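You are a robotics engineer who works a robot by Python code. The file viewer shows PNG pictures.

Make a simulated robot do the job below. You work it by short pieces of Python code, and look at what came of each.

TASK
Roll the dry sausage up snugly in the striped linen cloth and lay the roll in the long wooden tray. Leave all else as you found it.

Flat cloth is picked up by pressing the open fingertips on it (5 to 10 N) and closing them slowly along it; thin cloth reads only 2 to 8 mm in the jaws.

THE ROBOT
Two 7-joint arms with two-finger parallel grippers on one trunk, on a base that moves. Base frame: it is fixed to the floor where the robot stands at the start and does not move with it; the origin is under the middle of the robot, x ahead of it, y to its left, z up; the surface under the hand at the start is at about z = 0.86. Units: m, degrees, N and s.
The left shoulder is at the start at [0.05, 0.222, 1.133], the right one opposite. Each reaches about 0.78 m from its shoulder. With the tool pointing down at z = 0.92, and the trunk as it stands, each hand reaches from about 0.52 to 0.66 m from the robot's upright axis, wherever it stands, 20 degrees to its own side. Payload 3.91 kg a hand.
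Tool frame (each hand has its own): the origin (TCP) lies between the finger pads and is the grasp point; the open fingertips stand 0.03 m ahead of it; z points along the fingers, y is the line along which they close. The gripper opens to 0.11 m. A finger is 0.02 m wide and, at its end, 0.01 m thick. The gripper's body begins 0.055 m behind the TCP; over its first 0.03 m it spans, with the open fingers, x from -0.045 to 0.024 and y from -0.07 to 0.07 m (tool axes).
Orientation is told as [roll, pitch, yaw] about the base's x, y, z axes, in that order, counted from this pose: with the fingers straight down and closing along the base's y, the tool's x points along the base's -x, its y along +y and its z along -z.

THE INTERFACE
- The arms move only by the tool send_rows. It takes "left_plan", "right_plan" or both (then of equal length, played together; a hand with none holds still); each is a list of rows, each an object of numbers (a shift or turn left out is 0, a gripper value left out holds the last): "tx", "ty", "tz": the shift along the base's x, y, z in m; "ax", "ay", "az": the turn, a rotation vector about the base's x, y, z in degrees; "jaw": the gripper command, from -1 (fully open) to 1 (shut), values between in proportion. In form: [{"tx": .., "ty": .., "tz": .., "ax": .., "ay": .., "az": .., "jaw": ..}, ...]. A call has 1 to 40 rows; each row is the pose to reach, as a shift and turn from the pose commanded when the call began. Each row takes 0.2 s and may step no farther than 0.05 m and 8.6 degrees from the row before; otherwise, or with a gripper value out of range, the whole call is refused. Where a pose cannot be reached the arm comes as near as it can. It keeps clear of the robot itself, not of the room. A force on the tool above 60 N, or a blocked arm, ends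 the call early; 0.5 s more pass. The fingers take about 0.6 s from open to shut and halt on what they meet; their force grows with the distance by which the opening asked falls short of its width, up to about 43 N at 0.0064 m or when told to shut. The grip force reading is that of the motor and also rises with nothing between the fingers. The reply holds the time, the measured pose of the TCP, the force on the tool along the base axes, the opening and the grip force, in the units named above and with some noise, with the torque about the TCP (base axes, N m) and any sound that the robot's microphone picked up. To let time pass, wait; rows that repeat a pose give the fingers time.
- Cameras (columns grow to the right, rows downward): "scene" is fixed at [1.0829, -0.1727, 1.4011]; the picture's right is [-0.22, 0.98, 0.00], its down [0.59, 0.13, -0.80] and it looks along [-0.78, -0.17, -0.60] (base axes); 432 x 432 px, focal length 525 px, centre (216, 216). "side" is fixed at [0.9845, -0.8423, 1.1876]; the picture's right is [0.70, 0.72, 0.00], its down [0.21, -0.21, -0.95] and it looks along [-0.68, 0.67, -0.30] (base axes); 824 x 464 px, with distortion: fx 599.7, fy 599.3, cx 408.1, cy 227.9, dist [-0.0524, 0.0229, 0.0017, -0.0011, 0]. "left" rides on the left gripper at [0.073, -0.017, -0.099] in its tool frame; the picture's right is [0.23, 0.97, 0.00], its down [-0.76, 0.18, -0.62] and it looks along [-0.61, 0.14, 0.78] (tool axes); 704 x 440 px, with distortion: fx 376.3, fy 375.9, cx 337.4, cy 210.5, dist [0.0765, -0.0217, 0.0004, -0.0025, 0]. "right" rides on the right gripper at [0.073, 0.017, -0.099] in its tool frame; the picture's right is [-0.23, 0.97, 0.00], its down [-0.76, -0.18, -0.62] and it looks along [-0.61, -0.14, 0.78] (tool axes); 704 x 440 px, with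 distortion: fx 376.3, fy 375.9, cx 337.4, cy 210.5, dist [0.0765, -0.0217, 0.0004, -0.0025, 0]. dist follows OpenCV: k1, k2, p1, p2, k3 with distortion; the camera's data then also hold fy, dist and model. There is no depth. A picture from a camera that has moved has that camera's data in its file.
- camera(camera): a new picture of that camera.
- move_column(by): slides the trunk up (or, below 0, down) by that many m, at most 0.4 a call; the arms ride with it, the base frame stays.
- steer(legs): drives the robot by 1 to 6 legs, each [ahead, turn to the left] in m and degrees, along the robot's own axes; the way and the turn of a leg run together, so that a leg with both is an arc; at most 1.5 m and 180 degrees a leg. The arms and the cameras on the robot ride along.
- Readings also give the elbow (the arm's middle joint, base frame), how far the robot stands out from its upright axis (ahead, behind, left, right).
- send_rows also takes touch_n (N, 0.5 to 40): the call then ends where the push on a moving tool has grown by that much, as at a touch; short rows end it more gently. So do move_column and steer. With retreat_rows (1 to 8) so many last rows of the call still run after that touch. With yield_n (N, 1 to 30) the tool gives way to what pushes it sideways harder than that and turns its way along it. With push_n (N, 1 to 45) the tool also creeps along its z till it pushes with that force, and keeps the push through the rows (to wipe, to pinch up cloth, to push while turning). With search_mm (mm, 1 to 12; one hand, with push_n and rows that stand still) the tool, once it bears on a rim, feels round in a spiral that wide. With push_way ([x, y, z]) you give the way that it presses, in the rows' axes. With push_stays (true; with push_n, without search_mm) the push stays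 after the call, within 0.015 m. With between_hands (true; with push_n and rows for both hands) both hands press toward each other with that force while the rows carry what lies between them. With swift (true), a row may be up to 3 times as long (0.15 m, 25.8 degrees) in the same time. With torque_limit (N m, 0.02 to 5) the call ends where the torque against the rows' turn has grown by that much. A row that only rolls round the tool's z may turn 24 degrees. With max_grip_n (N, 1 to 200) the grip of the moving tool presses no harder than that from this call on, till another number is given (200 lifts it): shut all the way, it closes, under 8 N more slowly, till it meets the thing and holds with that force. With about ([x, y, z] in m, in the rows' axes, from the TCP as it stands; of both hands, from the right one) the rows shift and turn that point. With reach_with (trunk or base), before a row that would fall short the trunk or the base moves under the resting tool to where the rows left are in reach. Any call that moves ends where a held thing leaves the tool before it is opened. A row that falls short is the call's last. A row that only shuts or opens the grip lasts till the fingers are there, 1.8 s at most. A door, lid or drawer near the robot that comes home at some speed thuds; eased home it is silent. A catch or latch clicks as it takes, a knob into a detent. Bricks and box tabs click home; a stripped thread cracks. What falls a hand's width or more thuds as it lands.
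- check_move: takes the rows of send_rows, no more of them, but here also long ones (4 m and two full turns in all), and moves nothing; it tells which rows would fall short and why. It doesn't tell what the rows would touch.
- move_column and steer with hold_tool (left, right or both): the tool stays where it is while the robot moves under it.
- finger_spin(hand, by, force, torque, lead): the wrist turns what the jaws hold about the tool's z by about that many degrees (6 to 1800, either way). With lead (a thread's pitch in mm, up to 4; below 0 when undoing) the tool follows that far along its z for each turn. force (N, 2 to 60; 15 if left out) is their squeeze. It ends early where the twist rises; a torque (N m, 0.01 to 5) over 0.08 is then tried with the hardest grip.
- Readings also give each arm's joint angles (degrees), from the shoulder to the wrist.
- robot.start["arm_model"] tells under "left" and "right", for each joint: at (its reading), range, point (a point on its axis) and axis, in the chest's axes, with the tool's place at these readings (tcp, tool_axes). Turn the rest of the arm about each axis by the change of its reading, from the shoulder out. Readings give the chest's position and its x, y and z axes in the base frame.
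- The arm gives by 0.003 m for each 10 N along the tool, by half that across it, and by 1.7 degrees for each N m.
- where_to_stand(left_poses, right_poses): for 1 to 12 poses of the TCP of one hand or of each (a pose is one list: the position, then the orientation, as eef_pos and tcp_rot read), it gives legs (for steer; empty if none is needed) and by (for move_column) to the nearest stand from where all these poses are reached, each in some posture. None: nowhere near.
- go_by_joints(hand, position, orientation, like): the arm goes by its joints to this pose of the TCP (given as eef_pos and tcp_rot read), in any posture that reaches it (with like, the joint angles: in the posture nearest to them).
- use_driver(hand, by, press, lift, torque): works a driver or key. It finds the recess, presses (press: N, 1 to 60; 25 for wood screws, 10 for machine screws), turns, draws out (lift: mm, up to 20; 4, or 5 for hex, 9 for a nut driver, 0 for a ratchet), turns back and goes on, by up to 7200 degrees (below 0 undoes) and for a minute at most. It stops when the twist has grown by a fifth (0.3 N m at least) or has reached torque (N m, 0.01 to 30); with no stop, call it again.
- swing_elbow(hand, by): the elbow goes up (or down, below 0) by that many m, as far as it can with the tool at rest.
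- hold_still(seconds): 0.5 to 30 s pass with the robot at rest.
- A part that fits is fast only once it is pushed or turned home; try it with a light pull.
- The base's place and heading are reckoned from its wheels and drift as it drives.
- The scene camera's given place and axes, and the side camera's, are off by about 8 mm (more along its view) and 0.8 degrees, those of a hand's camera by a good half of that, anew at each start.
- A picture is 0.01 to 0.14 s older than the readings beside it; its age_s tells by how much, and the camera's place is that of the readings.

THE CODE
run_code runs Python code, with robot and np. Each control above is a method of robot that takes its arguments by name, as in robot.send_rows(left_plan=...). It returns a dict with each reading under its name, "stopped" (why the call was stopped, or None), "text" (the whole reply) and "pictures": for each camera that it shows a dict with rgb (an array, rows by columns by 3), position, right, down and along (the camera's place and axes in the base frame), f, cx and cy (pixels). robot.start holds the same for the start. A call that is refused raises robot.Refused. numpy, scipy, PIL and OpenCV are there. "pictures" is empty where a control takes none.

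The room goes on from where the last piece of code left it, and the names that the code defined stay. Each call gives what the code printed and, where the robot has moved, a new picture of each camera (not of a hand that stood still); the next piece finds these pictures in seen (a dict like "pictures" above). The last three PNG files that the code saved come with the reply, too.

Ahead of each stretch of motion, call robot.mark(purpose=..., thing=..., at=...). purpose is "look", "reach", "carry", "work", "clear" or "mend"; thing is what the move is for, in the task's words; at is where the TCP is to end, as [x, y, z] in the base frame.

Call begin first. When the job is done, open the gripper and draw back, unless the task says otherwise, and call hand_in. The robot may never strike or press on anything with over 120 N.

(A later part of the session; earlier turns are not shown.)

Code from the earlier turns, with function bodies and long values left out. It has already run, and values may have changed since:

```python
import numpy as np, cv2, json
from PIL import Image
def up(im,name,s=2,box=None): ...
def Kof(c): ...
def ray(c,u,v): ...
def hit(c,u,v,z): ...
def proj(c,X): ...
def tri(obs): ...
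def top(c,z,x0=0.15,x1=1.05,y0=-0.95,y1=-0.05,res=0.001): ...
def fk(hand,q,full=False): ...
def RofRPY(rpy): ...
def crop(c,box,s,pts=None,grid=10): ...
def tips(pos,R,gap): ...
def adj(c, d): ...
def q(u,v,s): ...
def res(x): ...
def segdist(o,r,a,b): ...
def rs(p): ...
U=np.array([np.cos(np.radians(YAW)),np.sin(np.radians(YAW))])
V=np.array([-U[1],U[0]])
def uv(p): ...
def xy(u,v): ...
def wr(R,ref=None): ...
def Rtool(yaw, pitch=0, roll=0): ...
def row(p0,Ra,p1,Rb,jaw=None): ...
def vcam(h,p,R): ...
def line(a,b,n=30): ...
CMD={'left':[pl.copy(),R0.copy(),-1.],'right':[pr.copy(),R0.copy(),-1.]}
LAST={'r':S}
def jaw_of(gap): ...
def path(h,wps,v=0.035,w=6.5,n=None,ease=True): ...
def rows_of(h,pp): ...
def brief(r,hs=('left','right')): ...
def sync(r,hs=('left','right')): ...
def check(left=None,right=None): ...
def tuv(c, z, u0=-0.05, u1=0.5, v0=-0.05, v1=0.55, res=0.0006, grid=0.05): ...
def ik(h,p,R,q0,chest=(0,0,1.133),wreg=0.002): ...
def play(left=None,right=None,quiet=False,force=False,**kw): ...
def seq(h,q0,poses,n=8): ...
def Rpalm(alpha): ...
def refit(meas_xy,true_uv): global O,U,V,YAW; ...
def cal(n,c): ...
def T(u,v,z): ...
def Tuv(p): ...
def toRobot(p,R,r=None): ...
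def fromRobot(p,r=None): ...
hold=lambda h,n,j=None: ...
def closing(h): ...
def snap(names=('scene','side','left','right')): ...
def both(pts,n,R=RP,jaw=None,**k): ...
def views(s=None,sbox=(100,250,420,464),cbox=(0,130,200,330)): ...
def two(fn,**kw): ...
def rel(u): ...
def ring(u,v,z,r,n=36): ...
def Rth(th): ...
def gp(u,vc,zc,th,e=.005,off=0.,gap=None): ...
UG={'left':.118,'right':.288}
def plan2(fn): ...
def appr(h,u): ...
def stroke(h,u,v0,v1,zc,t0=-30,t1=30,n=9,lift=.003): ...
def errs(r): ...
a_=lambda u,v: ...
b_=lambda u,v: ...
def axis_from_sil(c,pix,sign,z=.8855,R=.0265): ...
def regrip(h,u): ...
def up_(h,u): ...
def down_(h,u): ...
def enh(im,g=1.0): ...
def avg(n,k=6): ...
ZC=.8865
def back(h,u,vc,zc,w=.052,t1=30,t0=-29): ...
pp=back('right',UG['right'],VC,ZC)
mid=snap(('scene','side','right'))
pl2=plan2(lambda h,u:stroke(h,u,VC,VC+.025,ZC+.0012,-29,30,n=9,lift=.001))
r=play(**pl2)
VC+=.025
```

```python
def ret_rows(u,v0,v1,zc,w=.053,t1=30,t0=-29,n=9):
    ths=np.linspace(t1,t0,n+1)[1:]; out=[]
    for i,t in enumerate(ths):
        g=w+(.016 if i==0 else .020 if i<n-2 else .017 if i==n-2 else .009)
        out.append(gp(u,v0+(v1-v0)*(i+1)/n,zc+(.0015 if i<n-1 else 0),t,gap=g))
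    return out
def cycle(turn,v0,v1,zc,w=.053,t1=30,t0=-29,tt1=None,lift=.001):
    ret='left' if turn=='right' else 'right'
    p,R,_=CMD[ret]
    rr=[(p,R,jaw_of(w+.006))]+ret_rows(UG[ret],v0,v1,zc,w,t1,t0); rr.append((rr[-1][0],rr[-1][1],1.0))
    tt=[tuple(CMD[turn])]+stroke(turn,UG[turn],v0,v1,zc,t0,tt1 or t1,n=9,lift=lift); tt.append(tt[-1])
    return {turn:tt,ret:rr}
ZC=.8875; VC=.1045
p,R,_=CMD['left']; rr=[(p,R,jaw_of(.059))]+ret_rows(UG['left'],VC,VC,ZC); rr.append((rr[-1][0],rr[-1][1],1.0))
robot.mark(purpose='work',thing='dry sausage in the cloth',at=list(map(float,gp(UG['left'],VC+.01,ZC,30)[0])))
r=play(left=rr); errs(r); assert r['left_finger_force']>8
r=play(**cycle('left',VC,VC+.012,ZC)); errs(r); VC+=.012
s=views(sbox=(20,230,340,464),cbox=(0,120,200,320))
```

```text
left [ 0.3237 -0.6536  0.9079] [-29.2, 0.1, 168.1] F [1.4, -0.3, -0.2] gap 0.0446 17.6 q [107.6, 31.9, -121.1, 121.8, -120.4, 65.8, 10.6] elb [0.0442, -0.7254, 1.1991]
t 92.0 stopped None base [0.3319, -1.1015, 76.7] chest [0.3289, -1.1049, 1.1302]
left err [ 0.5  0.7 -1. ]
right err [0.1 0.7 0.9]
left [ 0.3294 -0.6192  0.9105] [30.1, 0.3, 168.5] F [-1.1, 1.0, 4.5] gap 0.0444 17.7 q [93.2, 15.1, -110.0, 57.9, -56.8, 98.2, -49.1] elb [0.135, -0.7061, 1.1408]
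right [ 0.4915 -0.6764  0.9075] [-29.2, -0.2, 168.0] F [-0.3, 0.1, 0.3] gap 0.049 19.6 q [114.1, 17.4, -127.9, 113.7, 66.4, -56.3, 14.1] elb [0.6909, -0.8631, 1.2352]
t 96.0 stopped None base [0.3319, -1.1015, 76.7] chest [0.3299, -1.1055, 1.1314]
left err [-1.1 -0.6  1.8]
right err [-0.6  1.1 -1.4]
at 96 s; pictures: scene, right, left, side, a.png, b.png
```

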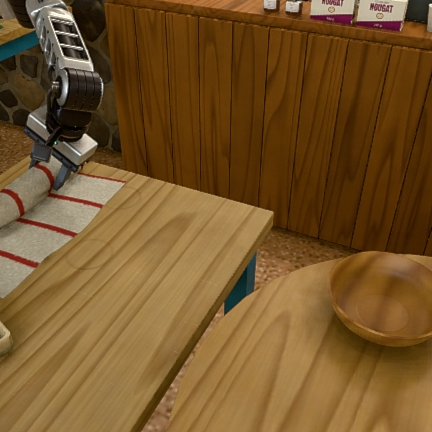

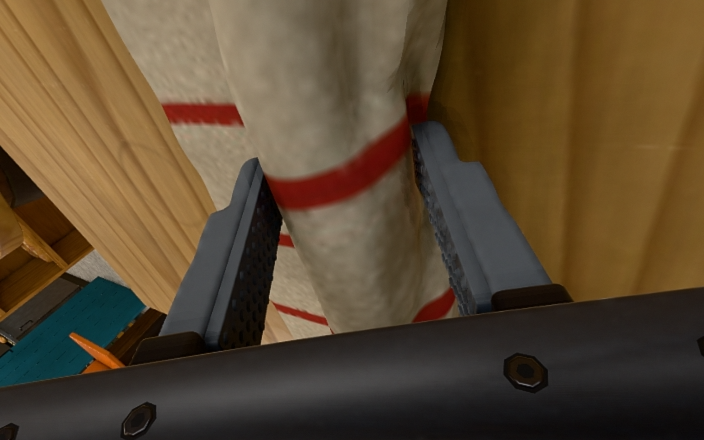

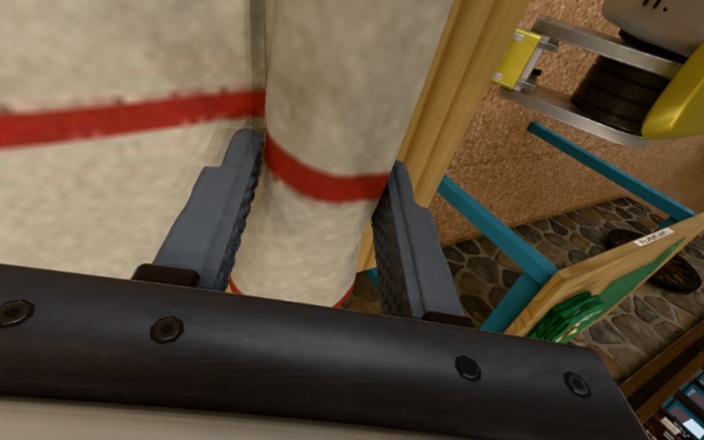

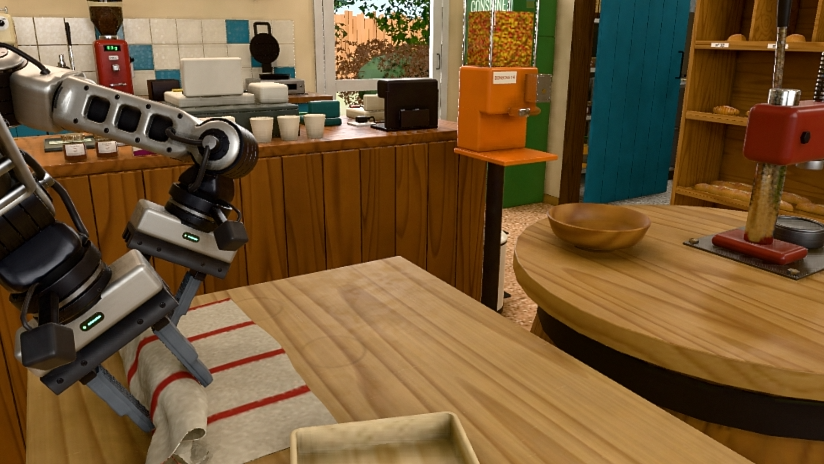

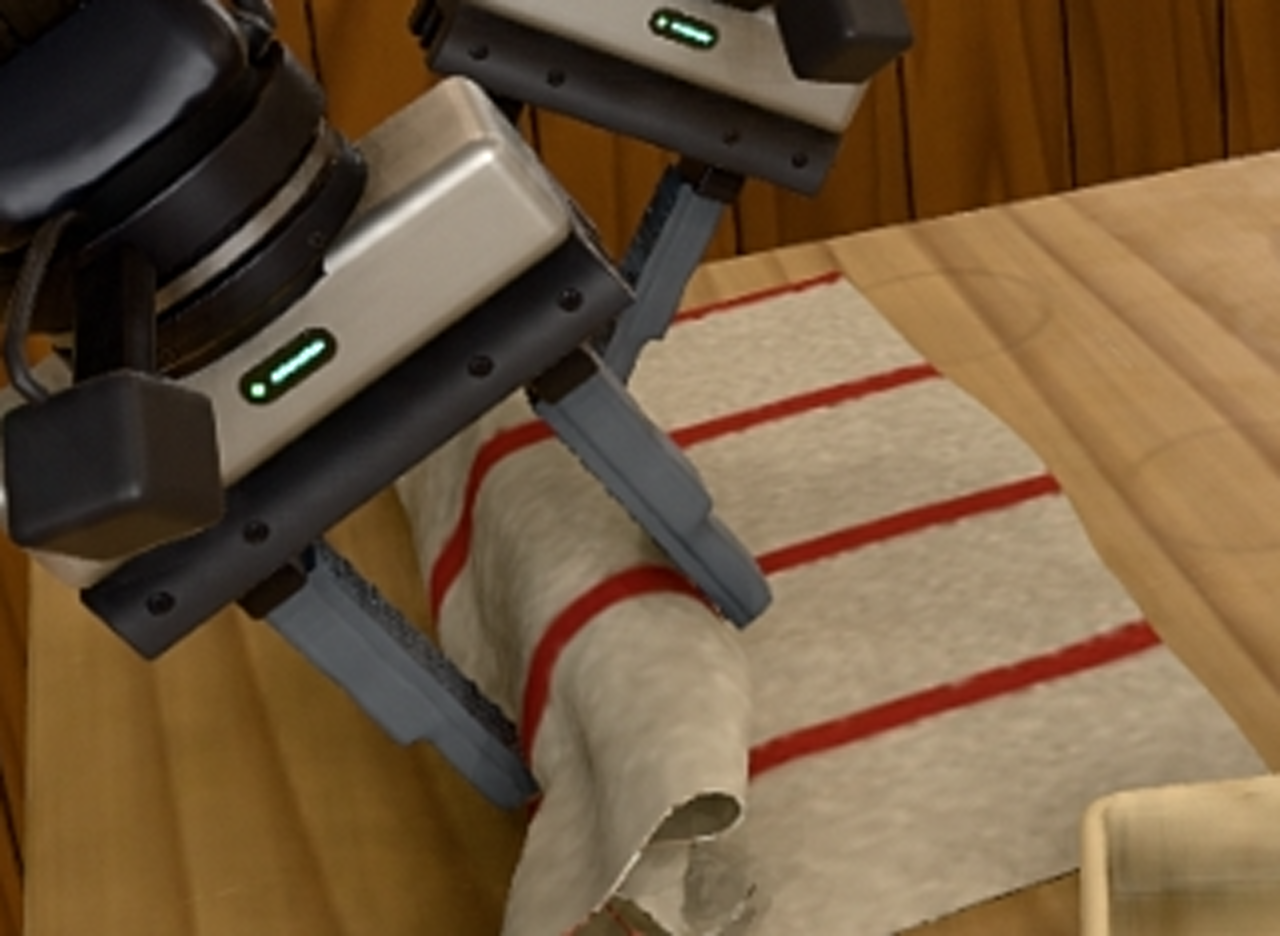

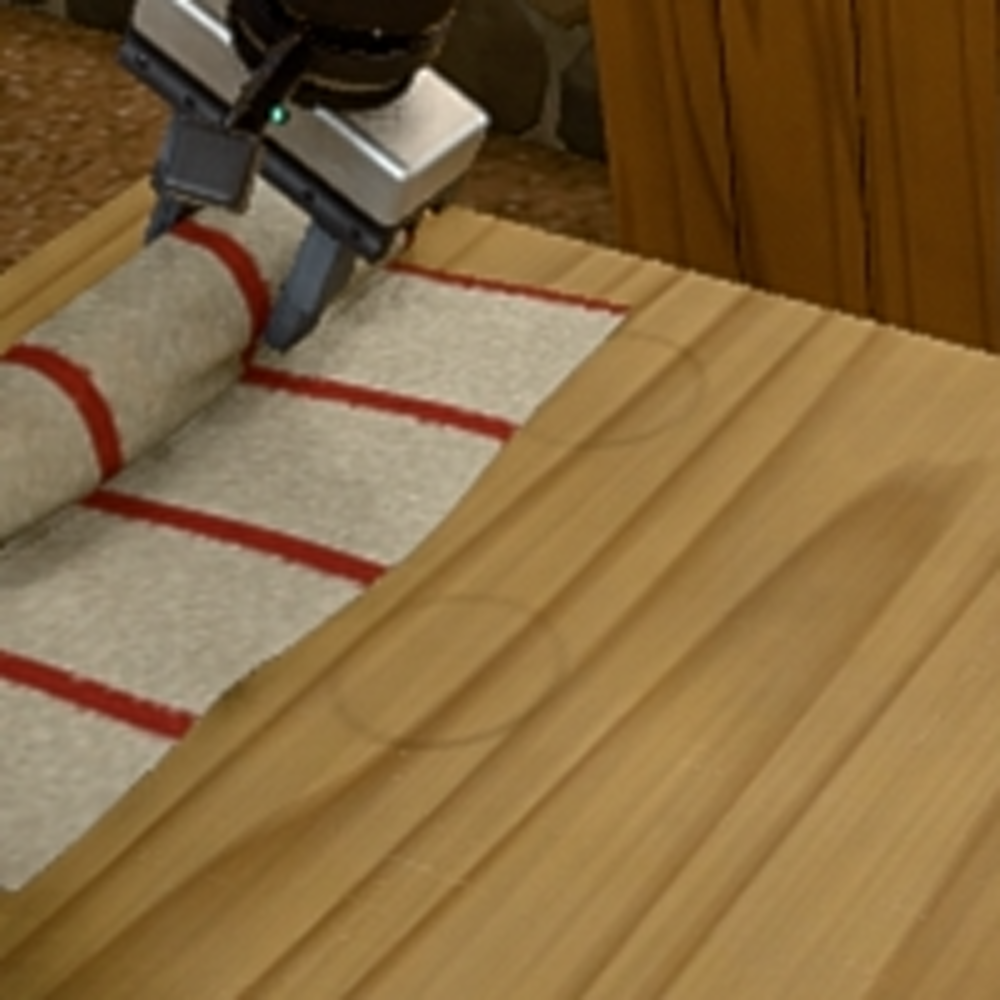

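```python
F={k:cal(k,seen[k]) for k in seen}
def tang(c,u,v):
    d=ray(c,u,v); d=np.array([d[:2]@U,d[:2]@V,d[2]]); o=Tuv(c['position']); return o,d
def section(lines,tipsets,name='c.png',v0=.05,v1=.2,z0=.85,z1=.94,s=7000,circ=None):
    im=np.full((int((z1-z0)*s),int((v1-v0)*s),3),255,np.uint8); f=lambda v,z:(int((v-v0)*s),int((z1-z)*s))
    for v in np.arange(v0,v1,.01): cv2.line(im,f(v,z0),f(v,z1),(225,225,225),1); cv2.putText(im,'%.2f'%v,f(v,z0+.001),0,.4,(0,0,0))
    for z in np.arange(z0,z1,.01): cv2.line(im,f(v0,z),f(v1,z),(225,225,225),1); cv2.putText(im,'%.2f'%z,f(v0,z),0,.4,(0,0,0))
    for nm,(o,d) in lines:
        t=(.89-o[2])/d[2]; a=o+d*(t-.3); b=o+d*(t+.3); m=o+d*t; cv2.line(im,f(a[1],a[2]),f(b[1],b[2]),(255,0,0),1); cv2.putText(im,nm+' u%.2f'%m[0],f(*(o+d*(t-.03*np.random.rand()/abs(d[2])))[1:]),0,.45,(200,0,0))
    for col,tp in tipsets:
        for p in tp: x=Tuv(p); cv2.circle(im,f(x[1],x[2]),4,col,-1)
    if circ: cv2.circle(im,f(circ[0],circ[1]),int(circ[2]*s),(0,150,0),1)
    Image.fromarray(im).save(name)
a_=lambda u,v:(20+u/4-.5,230+v/4-.5); b_=lambda u,v:(u/5-.5,120+v/5-.5)
r=LAST['r']
L=[('Rfront',tang(F['right'],280,205)),('Rfront',tang(F['right'],325,305)),('Rrear',tang(F['right'],410,130)),('Lfront',tang(F['left'],265,100)),('Lfront',tang(F['left'],266,10)),('Lrear',tang(F['left'],398,150)),('Lrear',tang(F['left'],440,20)),
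('sc top',tang(F['scene'],*b_(10,347))),('sc top',tang(F['scene'],*b_(172,228))),('sc low',tang(F['scene'],*b_(112,480))),('sd front',tang(F['side'],*a_(735,630))),('sd rear',tang(F['side'],*a_(432,600)))]
section(L,[((0,0,255),tips(r['left_eef_pos'],RofRPY(r['left_tcp_rot']),r['left_finger_gap'])),((255,0,255),tips(r['right_eef_pos'],RofRPY(r['right_tcp_rot']),r['right_finger_gap']))],circ=(.1165,.885,.0255))
print('tail',[Tuv(hit(F['scene'],*b_(u,v),.86))[:2] for u,v in[(632,310),(513,433),(380,575),(192,727)]])
Image.fromarray(enh(crop(F['left'],(150,0,480,320),3))).save('a.png')
Image.fromarray(enh(crop(F['right'],(150,0,500,340),3))).save('b.png')
```

```text
tail [array([0.0333, 0.2332]), array([0.1191, 0.2393]), array([0.2048, 0.2467]), array([0.2903, 0.241 ])]
at 96 s; pictures: c.png, a.png, b.png
```

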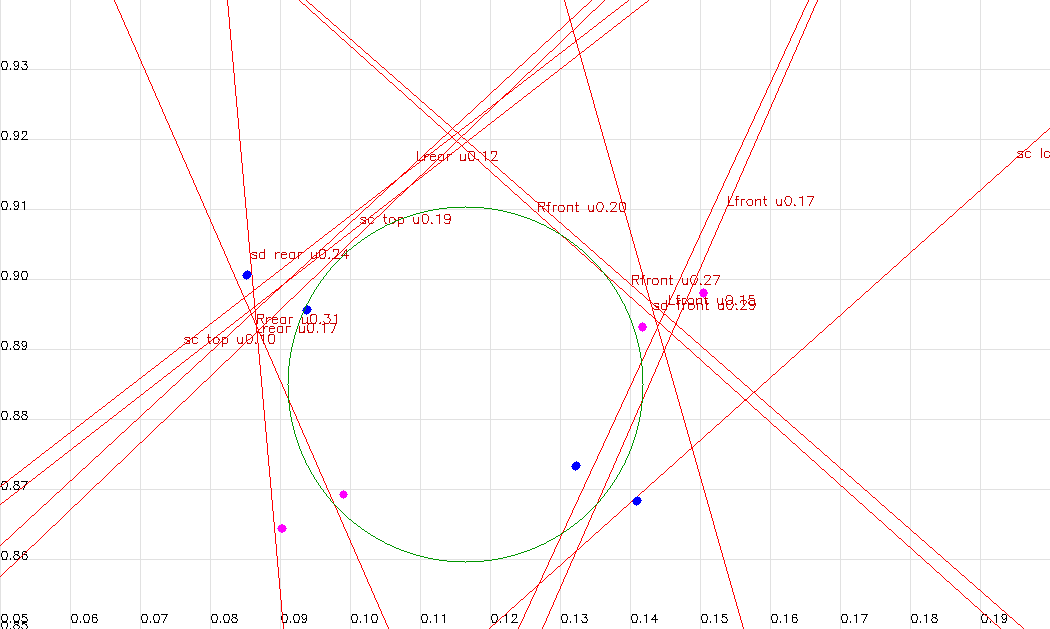

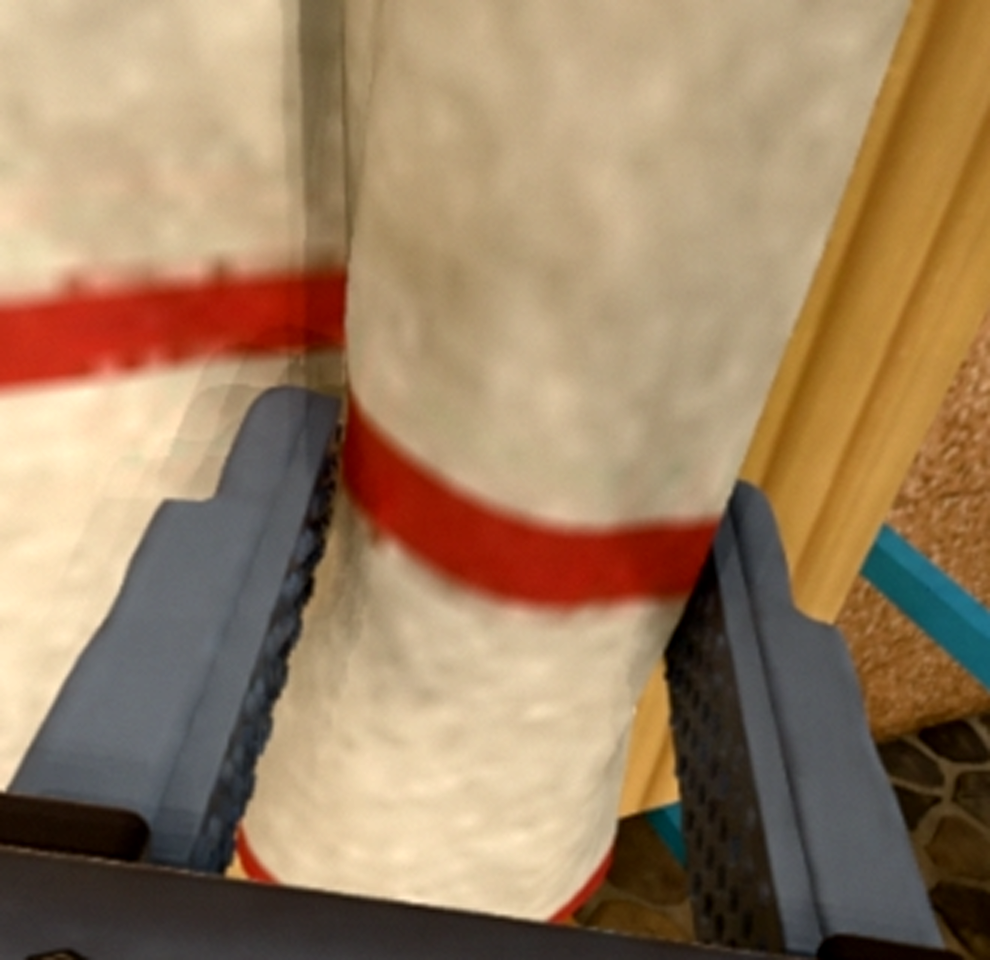

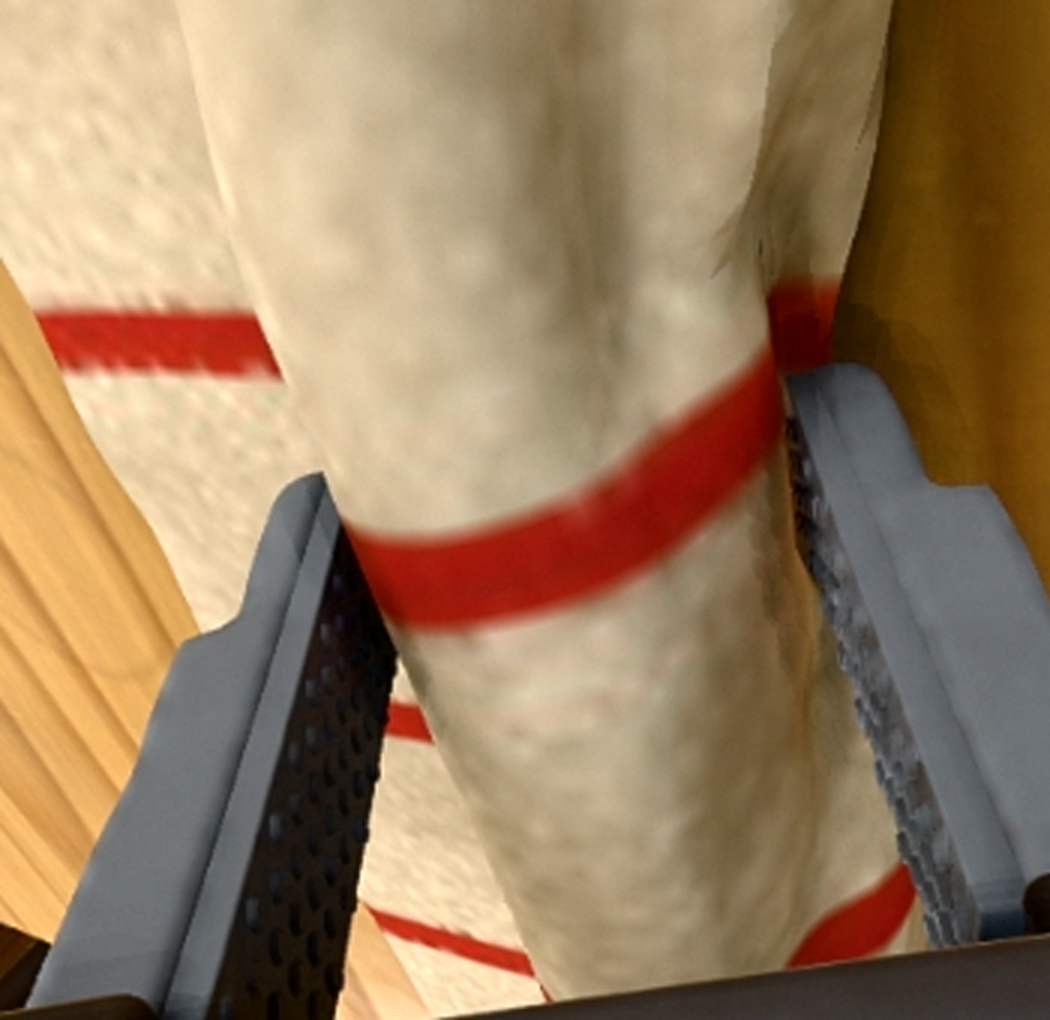

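```python
def regrip1(h,vc,zc,w=.053,t1=30,t0=-29):
    p,R,_=CMD[h]; rr=[(p,R,jaw_of(w+.006))]+ret_rows(UG[h],vc,vc,zc,w,t1,t0); rr.append((rr[-1][0],rr[-1][1],1.0))
    r=play(**{h:rr}); assert r[h+'_finger_force']>8 and r[h+'_finger_gap']>.04; return r
robot.mark(purpose='work',thing='dry sausage in the cloth',at=list(map(float,gp(UG['right'],.10,ZC,30)[0])))
r=regrip1('left',VC,ZC)
pl2=plan2(lambda h,u:stroke(h,u,VC,.102,ZC,-29,30,n=9,lift=.007))
r=play(**pl2); errs(r); VC=.102
s=views(sbox=(20,230,340,464),cbox=(0,120,200,320))
def tailv(c):
    im=tuv(c,.86,u0=.0,u1=.4,v0=.1,v1=.35,res=.0005,grid=.02); return im
Image.fromarray(np.hstack([tailv(s['scene']),tailv(s['side'])])).save('c.png')
```

```text
left [ 0.325  -0.6408  0.9081] [-28.8, 0.2, 168.2] F [0.2, -0.2, 0.2] gap 0.0497 16.2 q [108.1, 31.2, -122.0, 118.8, -118.7, 63.6, 8.5] elb [0.0466, -0.7253, 1.2027]
t 100.1 stopped None base [0.3319, -1.1015, 76.7] chest [0.3299, -1.1052, 1.1317]
left [ 0.327  -0.6311  0.9125] [30.0, 0.2, 168.4] F [-3.4, 2.9, 7.7] gap 0.0437 20.0 q [95.0, 17.0, -111.4, 63.2, -55.3, 96.2, -46.7] elb [0.1249, -0.7064, 1.1494]
right [ 0.4955 -0.6659  0.9128] [30.0, -0.3, 167.9] F [3.8, 1.0, 7.6] gap 0.0436 19.1 q [95.3, 7.1, -114.3, 55.1, 128.7, -96.4, -48.5] elb [0.6437, -0.8205, 1.15]
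t 102.6 stopped None base [0.3319, -1.1015, 76.7] chest [0.3298, -1.1052, 1.1308]
left err [-1.   1.8  3.8]
right err [1.1 2.6 4.1]
at 103 s; pictures: scene, right, left, side, a.png, b.png, c.png
```

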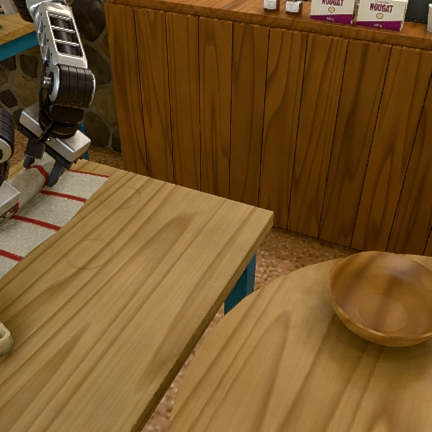

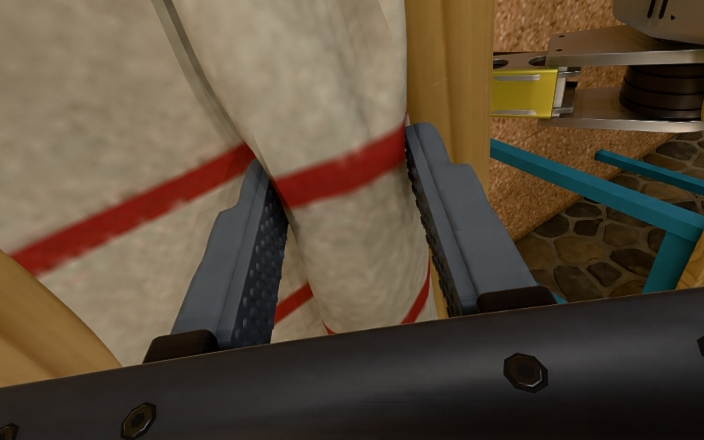

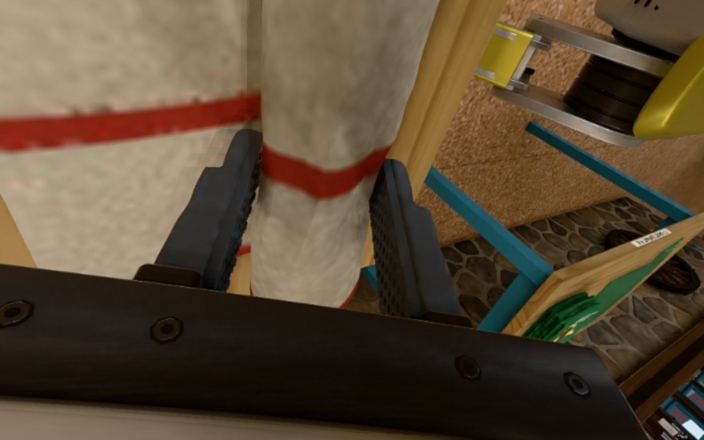

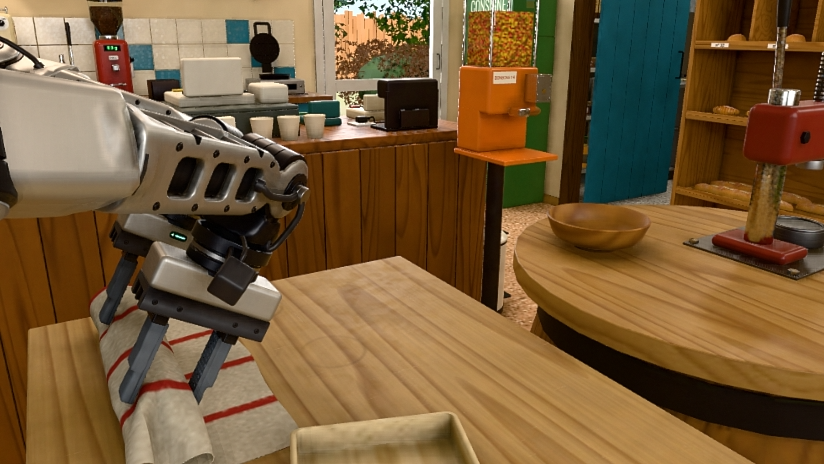

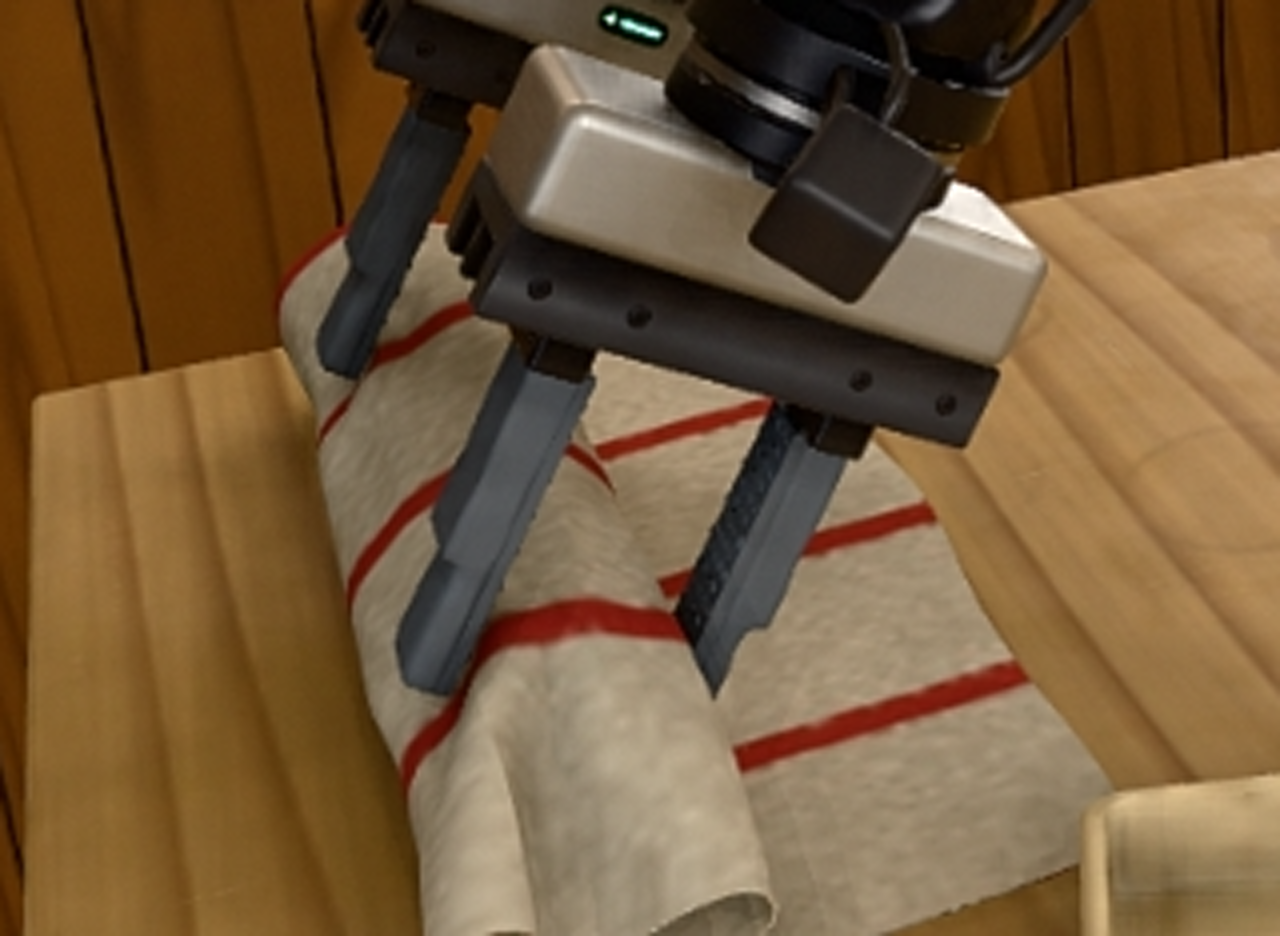

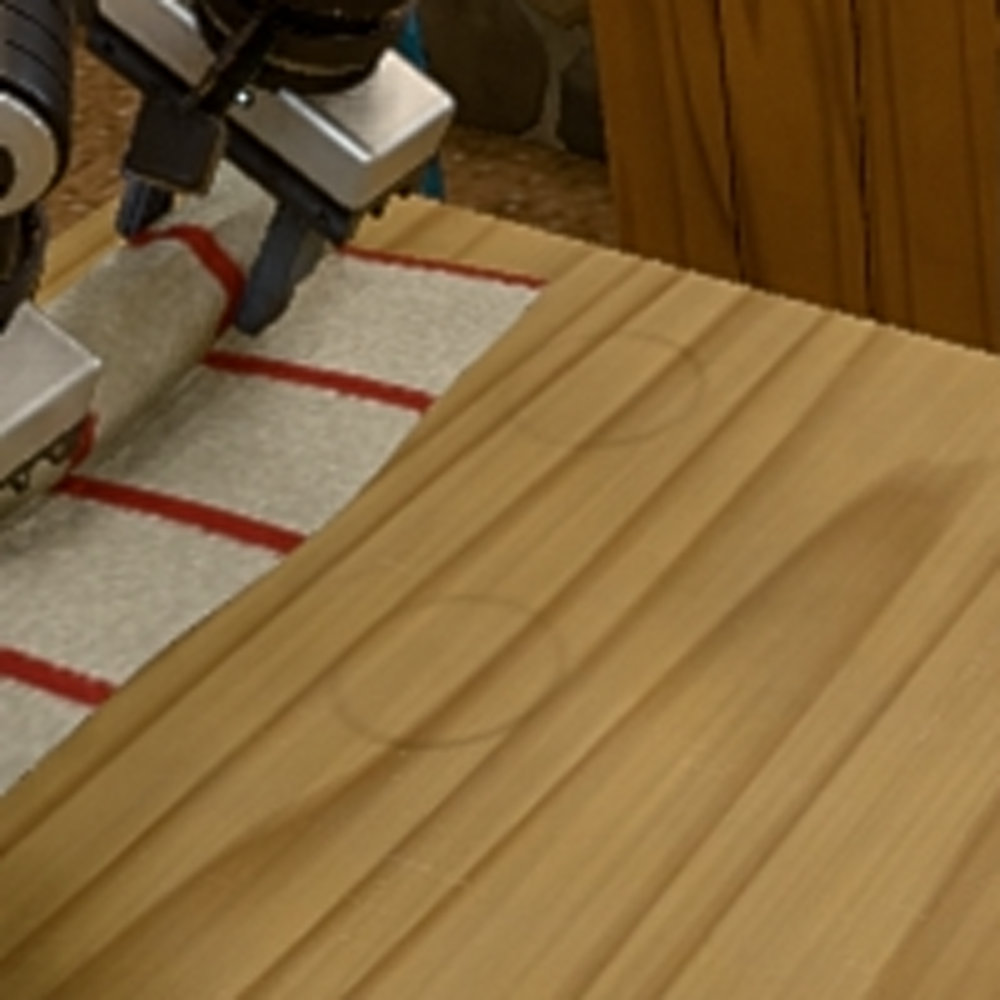

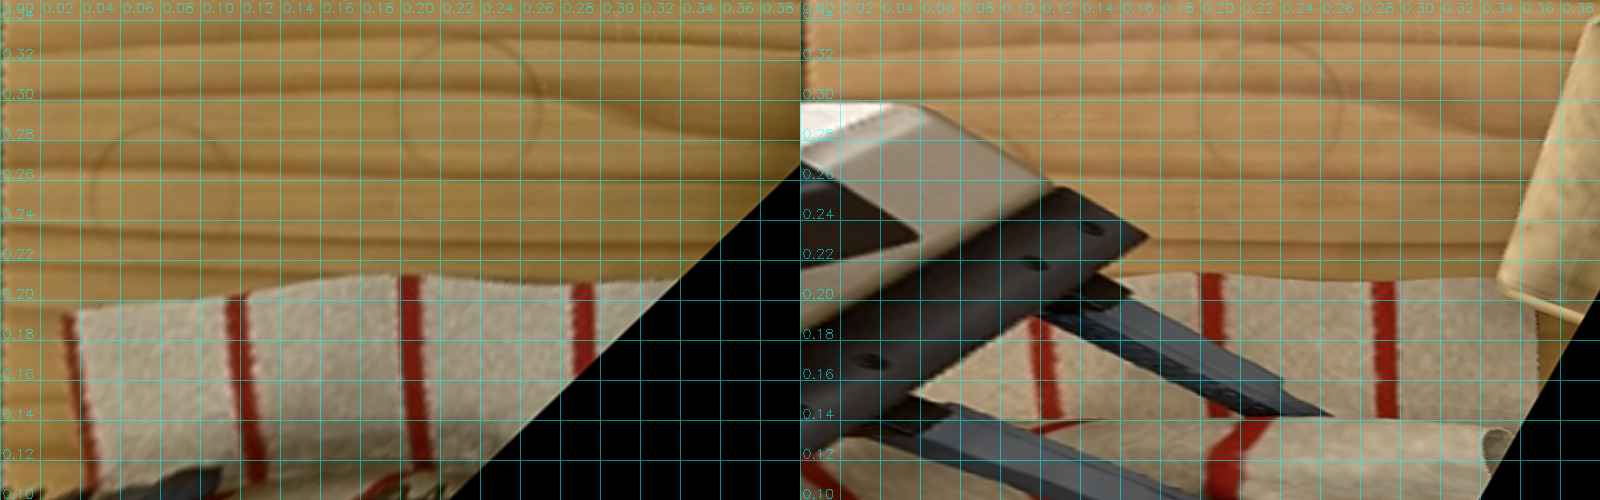

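```python
E=.008
def ret2(h,vc,zc,w=.052,t1=30,t0=-25,n=9,e1=.005):
    u=UG[h]; p,R,_=CMD[h]; out=[(p+[0,0,.001],R,jaw_of(w+.004))]
    for i,t in enumerate(np.linspace(t1,t0,n+1)[1:]):
        g=w+[.014,.022,.026,.026,.026,.026,.024,.017,.008][i]
        e=[e1,.003,.002,.002,.002,.003,.005,.007,E][i]
        out.append(gp(u,vc,zc+(.001 if i<3 else 0),t,e=e,gap=g))
    out.append((out[-1][0],out[-1][1],1.0)); return out
VC=.100;ZC=.8855
robot.mark(purpose='work',thing='dry sausage in the cloth',at=list(map(float,gp(UG['right'],VC,ZC,25,e=E)[0])))
r=play(left=ret2('left',VC,ZC)); errs(r)
r=play(right=ret2('right',VC,ZC)); errs(r); brief(r,('left',))
s=views(sbox=(20,230,340,464),cbox=(0,120,200,320))
```

```text
left [ 0.3231 -0.6552  0.9049] [-25.2, 0.2, 168.0] F [0.2, -1.4, 0.5] gap 0.0529 17.2 q [110.6, 29.7, -124.7, 119.4, -113.9, 61.1, 8.4] elb [0.053, -0.7264, 1.2172]
t 106.0 stopped None base [0.3319, -1.1015, 76.7] chest [0.3297, -1.1049, 1.1328]
left err [ 0.2  0.7 -0.1]
right err [0.3 2.  3. ]
right [ 0.489  -0.6898  0.9058] [-25.1, -0.1, 168.2] F [-0.1, -0.6, 0.1] gap 0.0528 16.7 q [115.0, 17.2, -128.4, 114.1, 71.7, -54.8, 11.6] elb [0.6904, -0.8649, 1.2435]
t 109.4 stopped None base [0.3319, -1.1015, 76.7] chest [0.3296, -1.1045, 1.1327]
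left err [-0.7  0.1  0.6]
right err [-0.3  1.2  0.8]
left [ 0.3221 -0.6556  0.9056] [-25.2, 0.2, 168.2] F [-0.1, 1.4, 0.1] gap 0.0529 17.2 q [110.6, 29.7, -124.7, 119.4, -114.0, 61.1, 8.7] elb [0.053, -0.7264, 1.2172]
t 109.4 stopped None base [0.3319, -1.1015, 76.7] chest [0.3296, -1.1045, 1.1327]
at 109 s; pictures: scene, right, left, side, a.png, b.png
```

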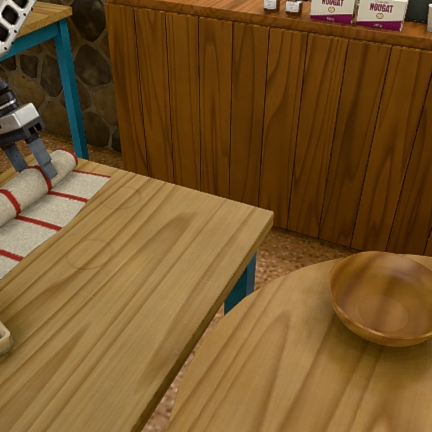

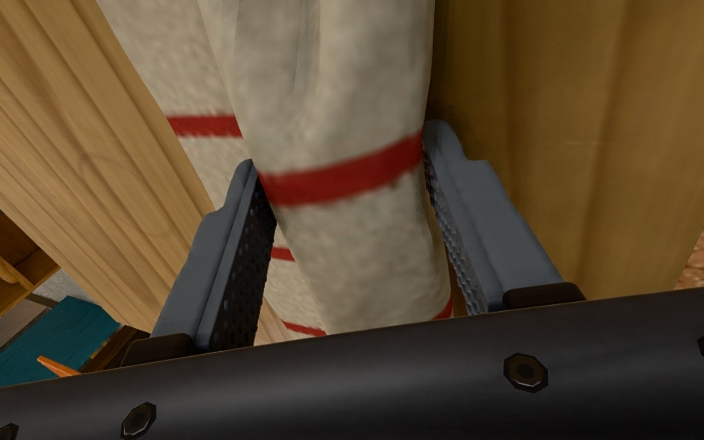

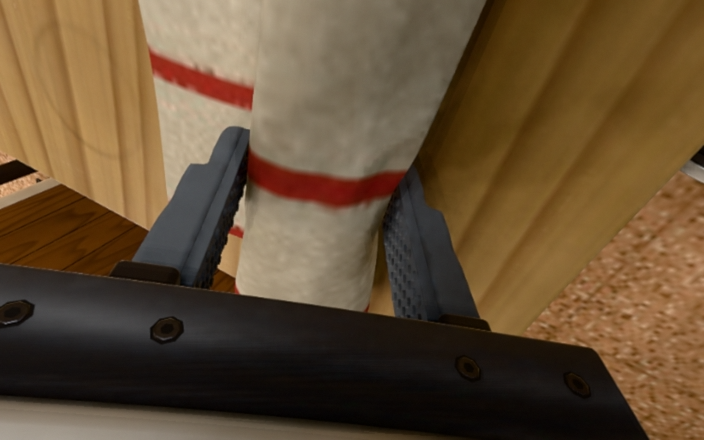

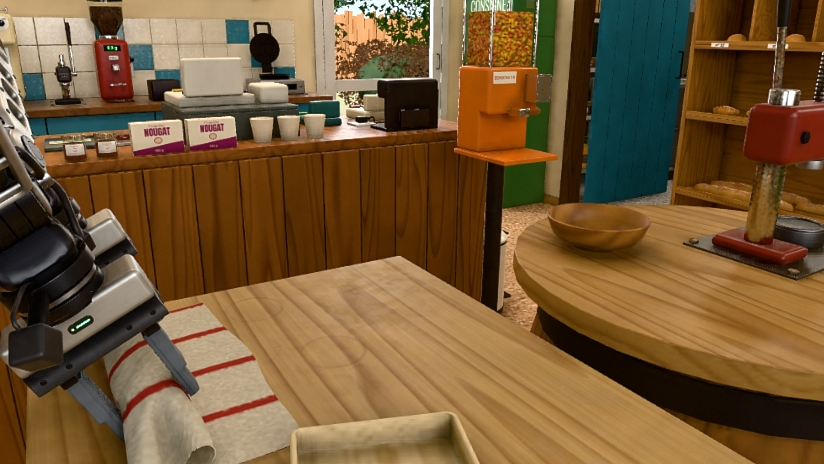

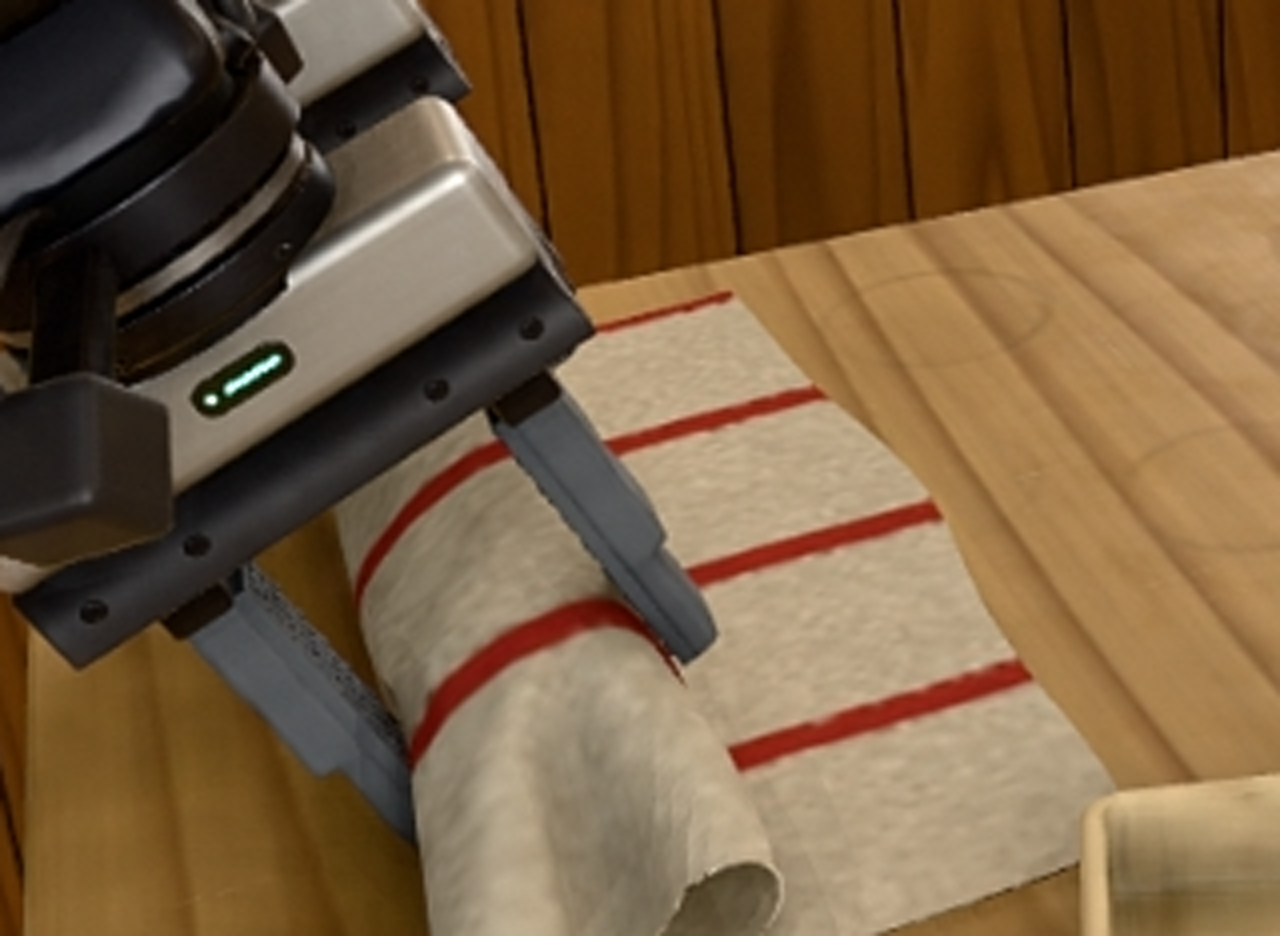

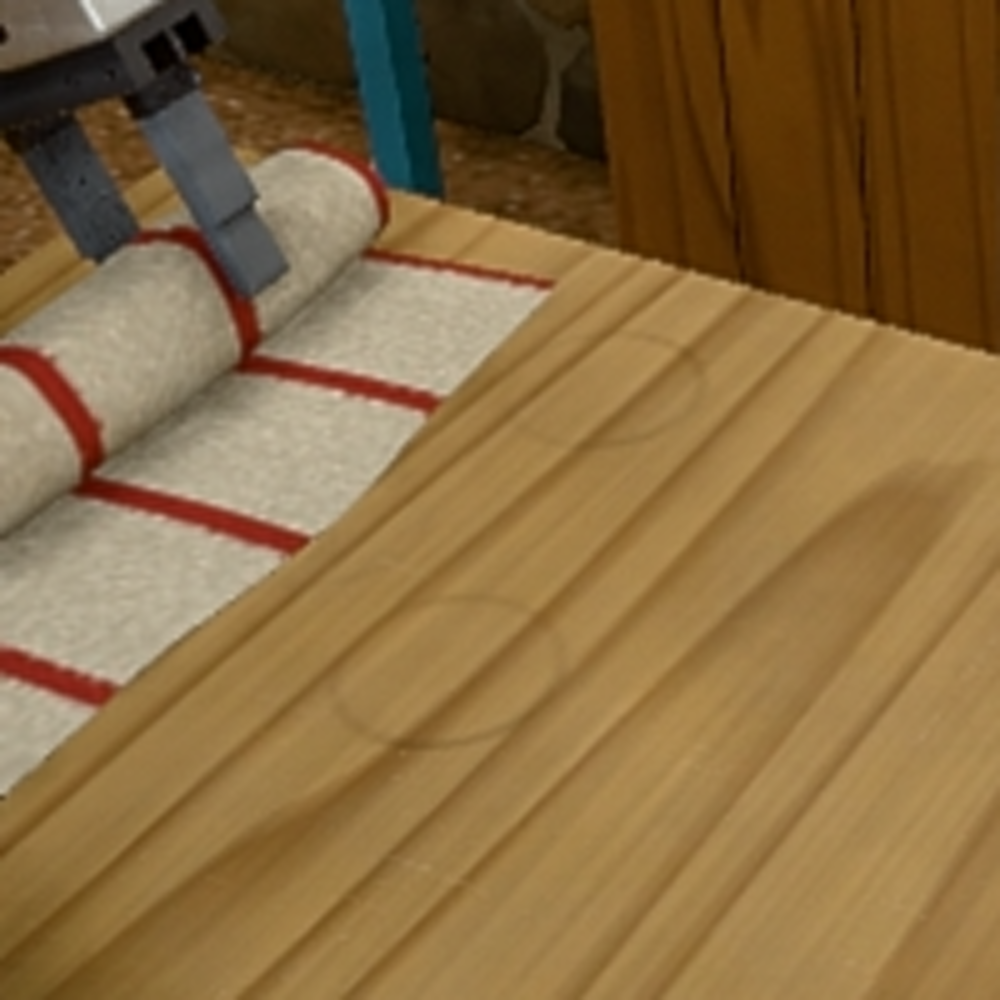

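```python
def stroke2(u,v0,v1,z0,z1,t0,t1,n=8,lift=.008):
    out=[]
    for i in range(1,n+1):
        a=i/n; b=.8*a+.2*(3*a*a-2*a**3)
        out.append(gp(u,v0+(v1-v0)*b,z0+(z1-z0)*a+lift*min(1,4*a,4*(1-a)),t0+(t1-t0)*b,e=E))
    return out
r=play(**plan2(lambda h,u:stroke2(u,VC,VC,ZC,ZC+.001,-25,27))); errs(r)
s=views(sbox=(20,230,340,464),cbox=(0,120,200,320))
Image.fromarray(np.hstack([tailv(s['scene']),tailv(s['side'])])).save('c.png')
```

```text
left [ 0.3272 -0.6377  0.9035] [27.2, 0.4, 168.1] F [-0.8, -0.6, -0.2] gap 0.0494 20.0 q [96.3, 18.7, -113.2, 68.8, -56.3, 91.3, -44.9] elb [0.1128, -0.7069, 1.1537]
right [ 0.4928 -0.6725  0.9053] [27.0, -0.1, 167.9] F [0.3, -1.0, -0.3] gap 0.0498 20.0 q [96.7, 9.3, -115.4, 61.8, 127.6, -91.0, -45.9] elb [0.6558, -0.824, 1.1575]
t 111.6 stopped None base [0.3319, -1.1015, 76.7] chest [0.3294, -1.1047, 1.1307]
left err [ 0.6 -0.2 -2.2]
right err [-0.2  0.1 -0.4]
at 112 s; pictures: scene, right, left, side, a.png, b.png, c.png
```

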